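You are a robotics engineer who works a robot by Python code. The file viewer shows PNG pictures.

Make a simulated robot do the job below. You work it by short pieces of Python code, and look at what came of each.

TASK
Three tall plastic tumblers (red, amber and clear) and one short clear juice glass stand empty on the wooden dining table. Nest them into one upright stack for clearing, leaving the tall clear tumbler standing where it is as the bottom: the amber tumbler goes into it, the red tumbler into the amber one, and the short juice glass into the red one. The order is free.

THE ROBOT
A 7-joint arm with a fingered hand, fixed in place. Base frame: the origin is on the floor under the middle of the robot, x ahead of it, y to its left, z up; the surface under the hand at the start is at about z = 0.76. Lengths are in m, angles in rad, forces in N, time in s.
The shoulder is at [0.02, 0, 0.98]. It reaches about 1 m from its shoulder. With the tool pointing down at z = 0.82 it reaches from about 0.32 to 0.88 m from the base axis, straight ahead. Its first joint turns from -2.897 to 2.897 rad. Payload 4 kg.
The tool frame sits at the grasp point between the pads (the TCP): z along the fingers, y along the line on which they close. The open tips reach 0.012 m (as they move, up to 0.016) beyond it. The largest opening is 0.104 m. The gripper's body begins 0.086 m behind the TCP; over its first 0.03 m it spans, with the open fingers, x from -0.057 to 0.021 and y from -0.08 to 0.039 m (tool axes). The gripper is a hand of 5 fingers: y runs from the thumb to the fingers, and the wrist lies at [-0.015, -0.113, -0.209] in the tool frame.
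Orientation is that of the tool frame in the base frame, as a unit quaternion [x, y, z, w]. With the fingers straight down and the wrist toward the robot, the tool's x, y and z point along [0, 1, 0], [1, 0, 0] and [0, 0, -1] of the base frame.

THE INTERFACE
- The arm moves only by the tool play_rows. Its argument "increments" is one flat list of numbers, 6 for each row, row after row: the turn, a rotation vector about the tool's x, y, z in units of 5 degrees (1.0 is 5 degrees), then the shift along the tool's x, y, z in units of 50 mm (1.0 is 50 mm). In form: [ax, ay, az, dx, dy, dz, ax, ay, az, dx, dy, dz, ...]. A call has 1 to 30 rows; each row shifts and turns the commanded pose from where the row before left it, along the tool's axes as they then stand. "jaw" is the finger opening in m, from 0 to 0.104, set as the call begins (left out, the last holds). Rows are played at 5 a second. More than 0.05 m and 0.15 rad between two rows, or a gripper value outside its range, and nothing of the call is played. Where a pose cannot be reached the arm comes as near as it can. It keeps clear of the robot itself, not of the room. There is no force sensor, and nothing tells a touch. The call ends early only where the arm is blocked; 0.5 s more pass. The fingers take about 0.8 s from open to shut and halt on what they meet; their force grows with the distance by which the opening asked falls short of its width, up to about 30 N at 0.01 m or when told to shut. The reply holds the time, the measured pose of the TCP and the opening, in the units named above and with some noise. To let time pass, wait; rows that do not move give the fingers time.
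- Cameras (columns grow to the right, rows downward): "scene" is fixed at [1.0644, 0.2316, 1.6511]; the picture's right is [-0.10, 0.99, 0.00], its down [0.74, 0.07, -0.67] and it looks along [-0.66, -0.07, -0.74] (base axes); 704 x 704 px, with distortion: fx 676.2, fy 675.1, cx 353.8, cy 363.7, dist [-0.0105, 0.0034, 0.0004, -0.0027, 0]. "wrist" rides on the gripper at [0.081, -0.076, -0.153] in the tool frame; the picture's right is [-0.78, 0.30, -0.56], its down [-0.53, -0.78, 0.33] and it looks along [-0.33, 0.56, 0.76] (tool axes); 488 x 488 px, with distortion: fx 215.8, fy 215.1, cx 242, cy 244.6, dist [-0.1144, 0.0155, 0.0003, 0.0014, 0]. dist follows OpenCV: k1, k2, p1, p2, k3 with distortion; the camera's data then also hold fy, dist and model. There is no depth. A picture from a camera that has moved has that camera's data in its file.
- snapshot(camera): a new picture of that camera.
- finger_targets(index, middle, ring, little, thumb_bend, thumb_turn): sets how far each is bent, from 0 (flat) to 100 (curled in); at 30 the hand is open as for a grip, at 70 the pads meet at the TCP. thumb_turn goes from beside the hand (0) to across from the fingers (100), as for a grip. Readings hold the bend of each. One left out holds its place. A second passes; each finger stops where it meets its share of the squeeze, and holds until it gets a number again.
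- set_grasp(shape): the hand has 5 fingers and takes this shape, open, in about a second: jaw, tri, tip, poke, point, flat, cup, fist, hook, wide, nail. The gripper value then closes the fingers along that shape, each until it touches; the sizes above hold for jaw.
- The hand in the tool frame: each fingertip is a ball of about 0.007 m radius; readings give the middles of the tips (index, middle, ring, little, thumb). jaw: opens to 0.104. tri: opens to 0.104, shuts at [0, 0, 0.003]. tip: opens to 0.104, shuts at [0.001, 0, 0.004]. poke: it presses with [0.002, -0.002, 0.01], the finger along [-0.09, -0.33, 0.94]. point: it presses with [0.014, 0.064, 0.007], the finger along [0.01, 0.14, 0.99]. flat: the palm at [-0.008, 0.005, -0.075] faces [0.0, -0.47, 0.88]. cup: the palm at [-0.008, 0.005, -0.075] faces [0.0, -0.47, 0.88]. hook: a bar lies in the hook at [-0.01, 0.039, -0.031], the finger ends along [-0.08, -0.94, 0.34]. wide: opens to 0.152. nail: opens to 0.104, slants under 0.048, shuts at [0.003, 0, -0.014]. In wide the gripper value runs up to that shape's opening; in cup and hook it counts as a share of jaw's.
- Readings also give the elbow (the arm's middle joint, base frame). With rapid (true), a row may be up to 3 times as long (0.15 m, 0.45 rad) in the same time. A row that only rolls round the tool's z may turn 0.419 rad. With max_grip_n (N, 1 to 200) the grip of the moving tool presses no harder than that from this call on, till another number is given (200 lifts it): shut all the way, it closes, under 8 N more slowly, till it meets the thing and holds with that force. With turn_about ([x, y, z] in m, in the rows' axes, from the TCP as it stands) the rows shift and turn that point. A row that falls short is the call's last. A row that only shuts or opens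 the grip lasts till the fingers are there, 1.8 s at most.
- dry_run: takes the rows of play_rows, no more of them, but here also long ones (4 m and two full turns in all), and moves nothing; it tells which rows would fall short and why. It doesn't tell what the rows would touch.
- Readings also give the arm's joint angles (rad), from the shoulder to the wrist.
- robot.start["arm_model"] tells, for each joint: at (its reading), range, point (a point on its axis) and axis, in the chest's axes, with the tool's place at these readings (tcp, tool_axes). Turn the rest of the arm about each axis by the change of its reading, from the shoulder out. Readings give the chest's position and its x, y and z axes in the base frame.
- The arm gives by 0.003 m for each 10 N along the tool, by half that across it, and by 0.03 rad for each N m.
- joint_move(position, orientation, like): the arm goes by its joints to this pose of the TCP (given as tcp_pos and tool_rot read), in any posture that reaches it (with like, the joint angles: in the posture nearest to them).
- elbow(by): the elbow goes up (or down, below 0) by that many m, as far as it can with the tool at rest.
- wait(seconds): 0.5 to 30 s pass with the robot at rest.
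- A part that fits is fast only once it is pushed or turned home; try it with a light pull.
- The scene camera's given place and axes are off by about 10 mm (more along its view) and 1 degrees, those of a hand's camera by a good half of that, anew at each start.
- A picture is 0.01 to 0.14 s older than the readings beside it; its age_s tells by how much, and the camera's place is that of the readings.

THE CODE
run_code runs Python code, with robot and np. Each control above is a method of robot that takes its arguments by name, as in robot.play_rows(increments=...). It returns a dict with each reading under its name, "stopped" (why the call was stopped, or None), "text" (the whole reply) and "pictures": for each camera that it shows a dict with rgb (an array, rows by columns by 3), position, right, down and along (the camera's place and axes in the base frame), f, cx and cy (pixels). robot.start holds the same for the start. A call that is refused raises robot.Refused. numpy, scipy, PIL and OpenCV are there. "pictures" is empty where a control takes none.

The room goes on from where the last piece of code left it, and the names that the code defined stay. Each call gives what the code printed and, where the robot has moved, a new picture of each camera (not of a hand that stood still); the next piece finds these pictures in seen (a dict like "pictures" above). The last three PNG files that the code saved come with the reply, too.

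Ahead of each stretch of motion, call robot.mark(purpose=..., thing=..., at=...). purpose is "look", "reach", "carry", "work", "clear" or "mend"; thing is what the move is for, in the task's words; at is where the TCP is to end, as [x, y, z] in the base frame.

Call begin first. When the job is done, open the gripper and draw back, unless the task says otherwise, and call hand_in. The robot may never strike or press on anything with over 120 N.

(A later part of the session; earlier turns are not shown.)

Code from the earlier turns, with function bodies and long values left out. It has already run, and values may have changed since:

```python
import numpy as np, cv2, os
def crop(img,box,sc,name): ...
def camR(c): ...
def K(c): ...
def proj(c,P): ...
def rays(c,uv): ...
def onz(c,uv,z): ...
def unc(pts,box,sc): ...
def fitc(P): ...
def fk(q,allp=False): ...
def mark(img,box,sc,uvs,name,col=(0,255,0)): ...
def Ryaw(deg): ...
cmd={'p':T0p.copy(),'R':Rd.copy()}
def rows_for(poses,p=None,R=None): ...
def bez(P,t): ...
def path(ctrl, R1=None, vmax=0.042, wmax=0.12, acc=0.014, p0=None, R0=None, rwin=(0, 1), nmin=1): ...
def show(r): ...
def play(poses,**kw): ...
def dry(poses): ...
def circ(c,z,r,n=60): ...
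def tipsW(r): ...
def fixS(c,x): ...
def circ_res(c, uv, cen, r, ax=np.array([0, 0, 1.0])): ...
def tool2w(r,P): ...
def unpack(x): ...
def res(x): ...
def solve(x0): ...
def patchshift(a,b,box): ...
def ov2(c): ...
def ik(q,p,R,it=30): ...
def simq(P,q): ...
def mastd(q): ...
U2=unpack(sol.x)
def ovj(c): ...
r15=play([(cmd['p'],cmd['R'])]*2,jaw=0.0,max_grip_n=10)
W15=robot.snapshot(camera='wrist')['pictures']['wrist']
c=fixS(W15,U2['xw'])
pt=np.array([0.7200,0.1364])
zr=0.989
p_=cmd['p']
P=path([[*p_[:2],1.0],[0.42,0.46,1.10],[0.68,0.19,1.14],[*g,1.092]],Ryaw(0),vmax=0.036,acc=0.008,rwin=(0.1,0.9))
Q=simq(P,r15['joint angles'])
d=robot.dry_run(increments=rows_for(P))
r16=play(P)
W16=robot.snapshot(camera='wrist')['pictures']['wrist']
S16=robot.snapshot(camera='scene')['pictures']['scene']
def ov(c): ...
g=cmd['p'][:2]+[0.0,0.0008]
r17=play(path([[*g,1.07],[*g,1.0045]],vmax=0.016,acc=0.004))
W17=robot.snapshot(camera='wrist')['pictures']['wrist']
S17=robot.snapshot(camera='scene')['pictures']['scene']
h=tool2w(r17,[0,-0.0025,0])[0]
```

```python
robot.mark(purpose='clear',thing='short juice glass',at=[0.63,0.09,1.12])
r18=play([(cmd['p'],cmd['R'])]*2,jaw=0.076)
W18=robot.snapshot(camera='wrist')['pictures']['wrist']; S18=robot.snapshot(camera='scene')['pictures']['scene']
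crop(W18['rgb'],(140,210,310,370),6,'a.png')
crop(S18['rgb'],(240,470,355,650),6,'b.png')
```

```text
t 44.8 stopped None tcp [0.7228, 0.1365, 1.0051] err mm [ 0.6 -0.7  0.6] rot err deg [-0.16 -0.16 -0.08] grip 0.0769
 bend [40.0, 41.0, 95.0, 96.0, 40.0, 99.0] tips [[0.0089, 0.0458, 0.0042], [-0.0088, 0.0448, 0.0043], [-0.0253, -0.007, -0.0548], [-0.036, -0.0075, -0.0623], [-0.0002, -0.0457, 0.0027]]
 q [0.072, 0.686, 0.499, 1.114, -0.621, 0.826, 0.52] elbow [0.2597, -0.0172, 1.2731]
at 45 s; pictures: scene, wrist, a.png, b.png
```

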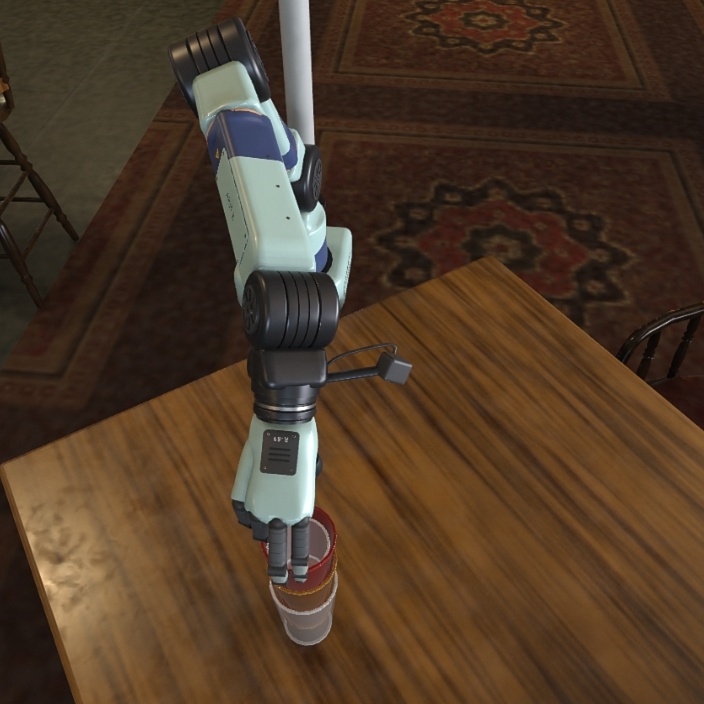

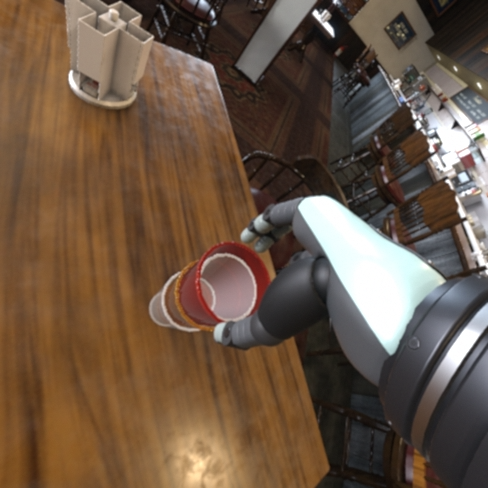

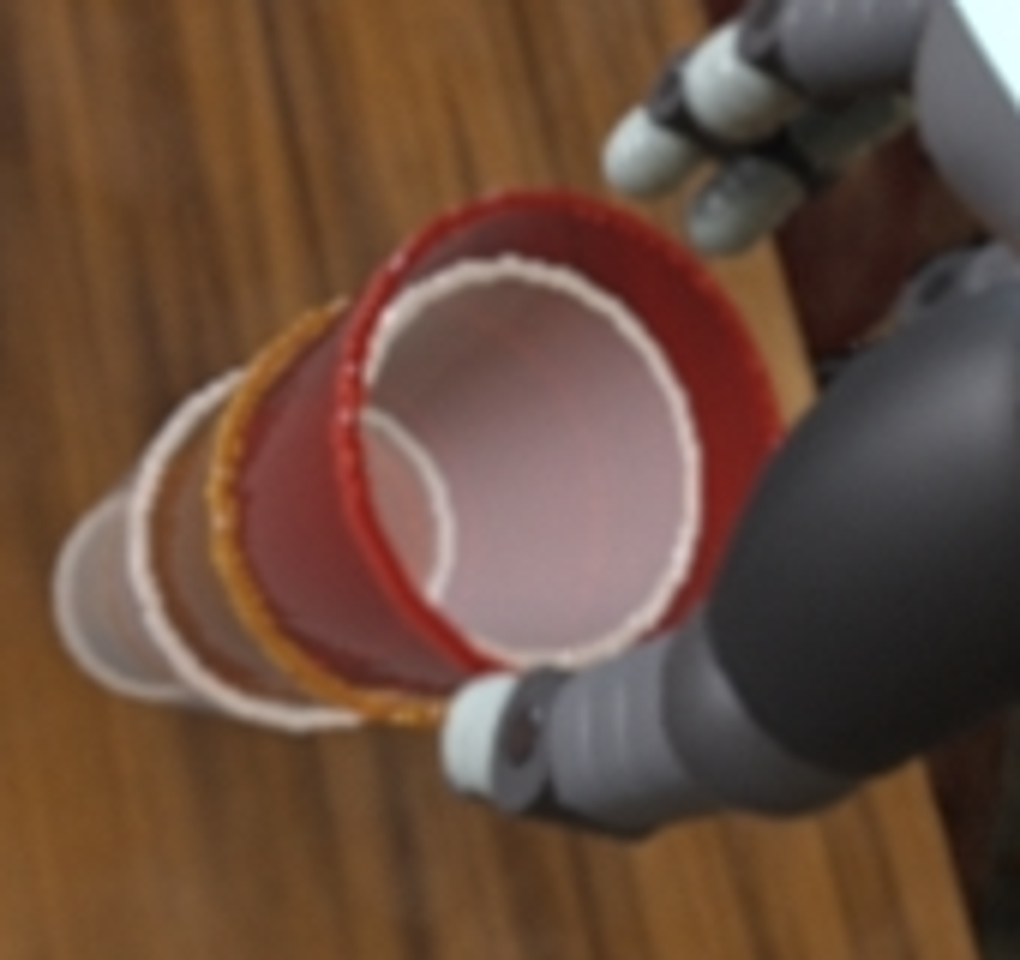

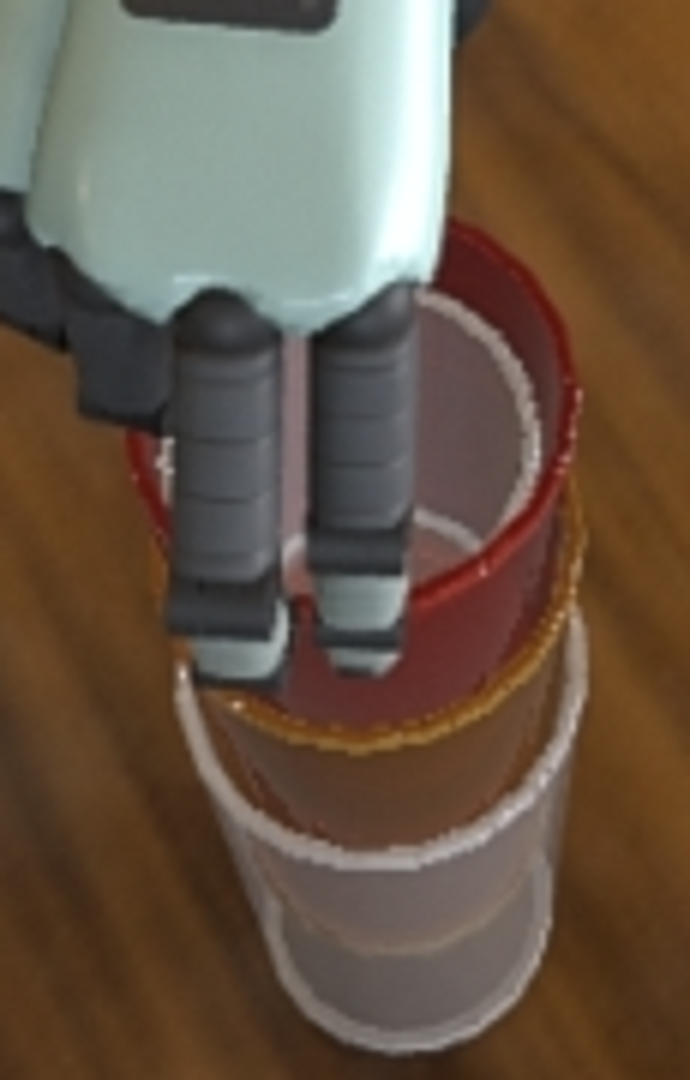

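```python
p_=cmd['p']
robot.mark(purpose='clear',thing='stack of tumblers',at=[0.60,0.04,1.11])
r19=play(path([[*p_[:2],1.08],[0.68,0.10,1.11],[0.60,0.04,1.11]],vmax=0.035,acc=0.010),jaw=0.104)
W19=robot.snapshot(camera='wrist')['pictures']['wrist']; S19=robot.snapshot(camera='scene')['pictures']['scene']
pf=np.array([0.7207,0.1362])
def ovf(c): return np.r_[proj(c,circ(pf,0.7616,0.0307,24)),proj(c,circ(pf,0.8827,0.04,24)),proj(c,circ(pf,0.935,0.04,24)),proj(c,circ(pf,0.989,0.04,24)),proj(c,circ(pf,0.970,0.0339,24))]
mark(S19['rgb'],(240,490,360,655),6,ovf(fixS(S19,U2['xs'])),'a.png')
uv=ovf(fixS(W19,U2['xw'])); b=(int(uv[:,0].min()-20),int(uv[:,1].min()-20),int(uv[:,0].max()+20),int(uv[:,1].max()+20))
mark(W19['rgb'],b,6,uv,'b.png')
print('clear tumbler moved by',np.linalg.norm(pf-U2['xy']['clear']).round(4))
```

```text
t 47.6 stopped None tcp [0.5988, 0.0406, 1.1104] err mm [-1.2  0.6  0.4] rot err deg [-0.16 -0.32 -0.08] grip 0.0985
 bend [30.0, 30.0, 95.0, 96.0, 34.0, 97.0] tips [[0.0091, 0.0581, 0.0033], [-0.0079, 0.0589, 0.0044], [-0.0253, -0.007, -0.0548], [-0.036, -0.0075, -0.0623], [0.0001, -0.0589, 0.002]]
 q [0.449, 0.274, 0.642, 1.421, -0.312, 0.866, 0.246] elbow [0.1122, -0.0443, 1.3462]
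clear tumbler moved by 0.0018
at 48 s; pictures: scene, wrist, a.png, b.png
```

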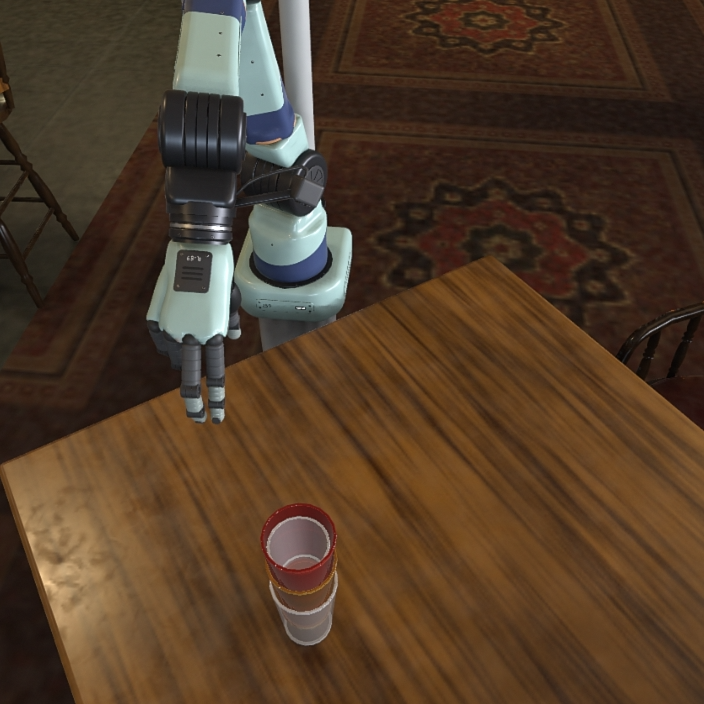

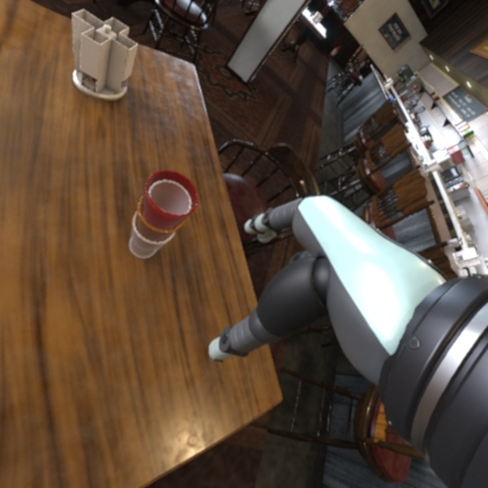

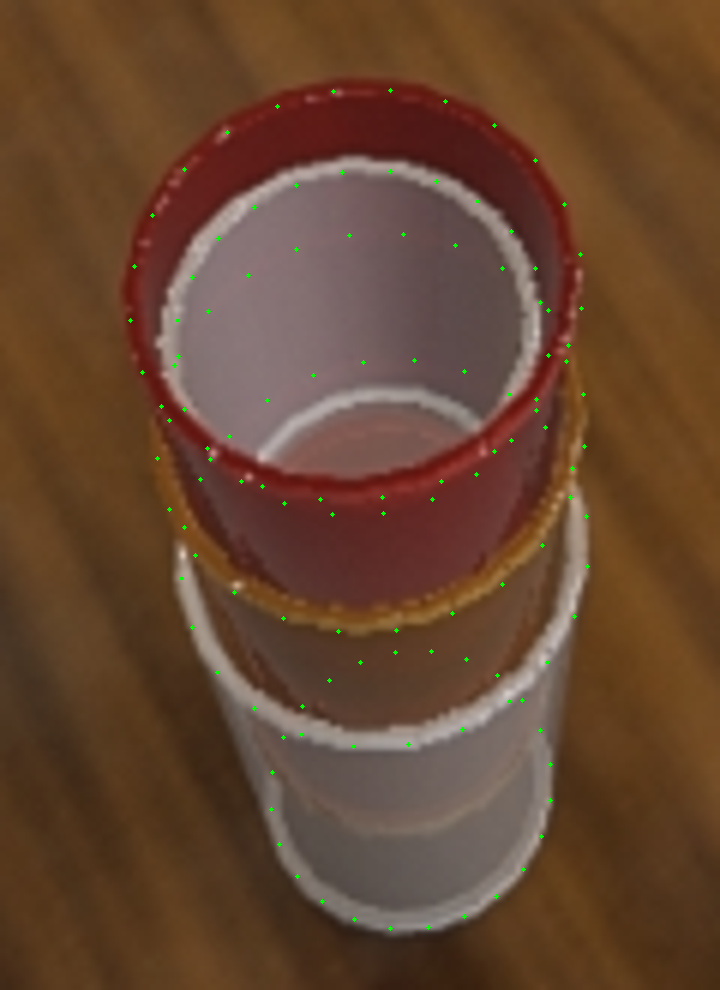

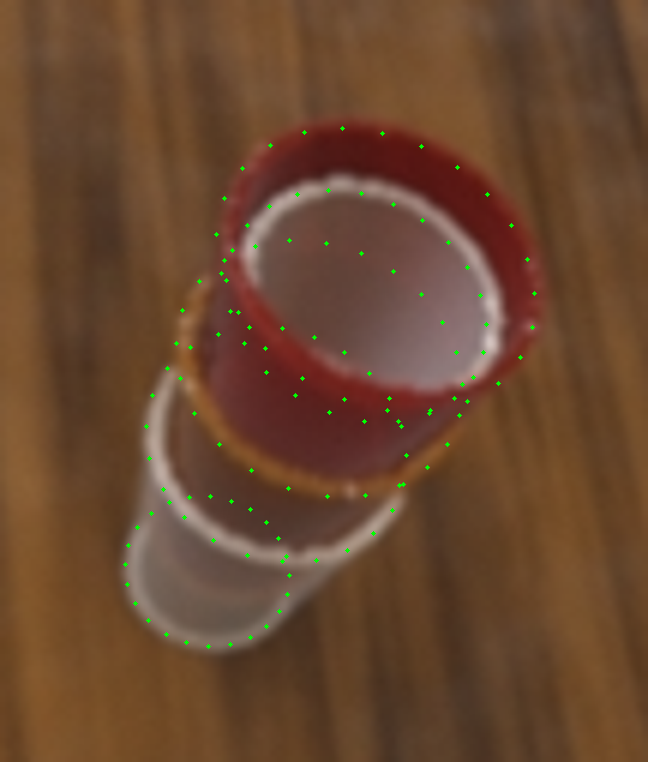

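Request:
hand_in()

```text
Handed in.
```

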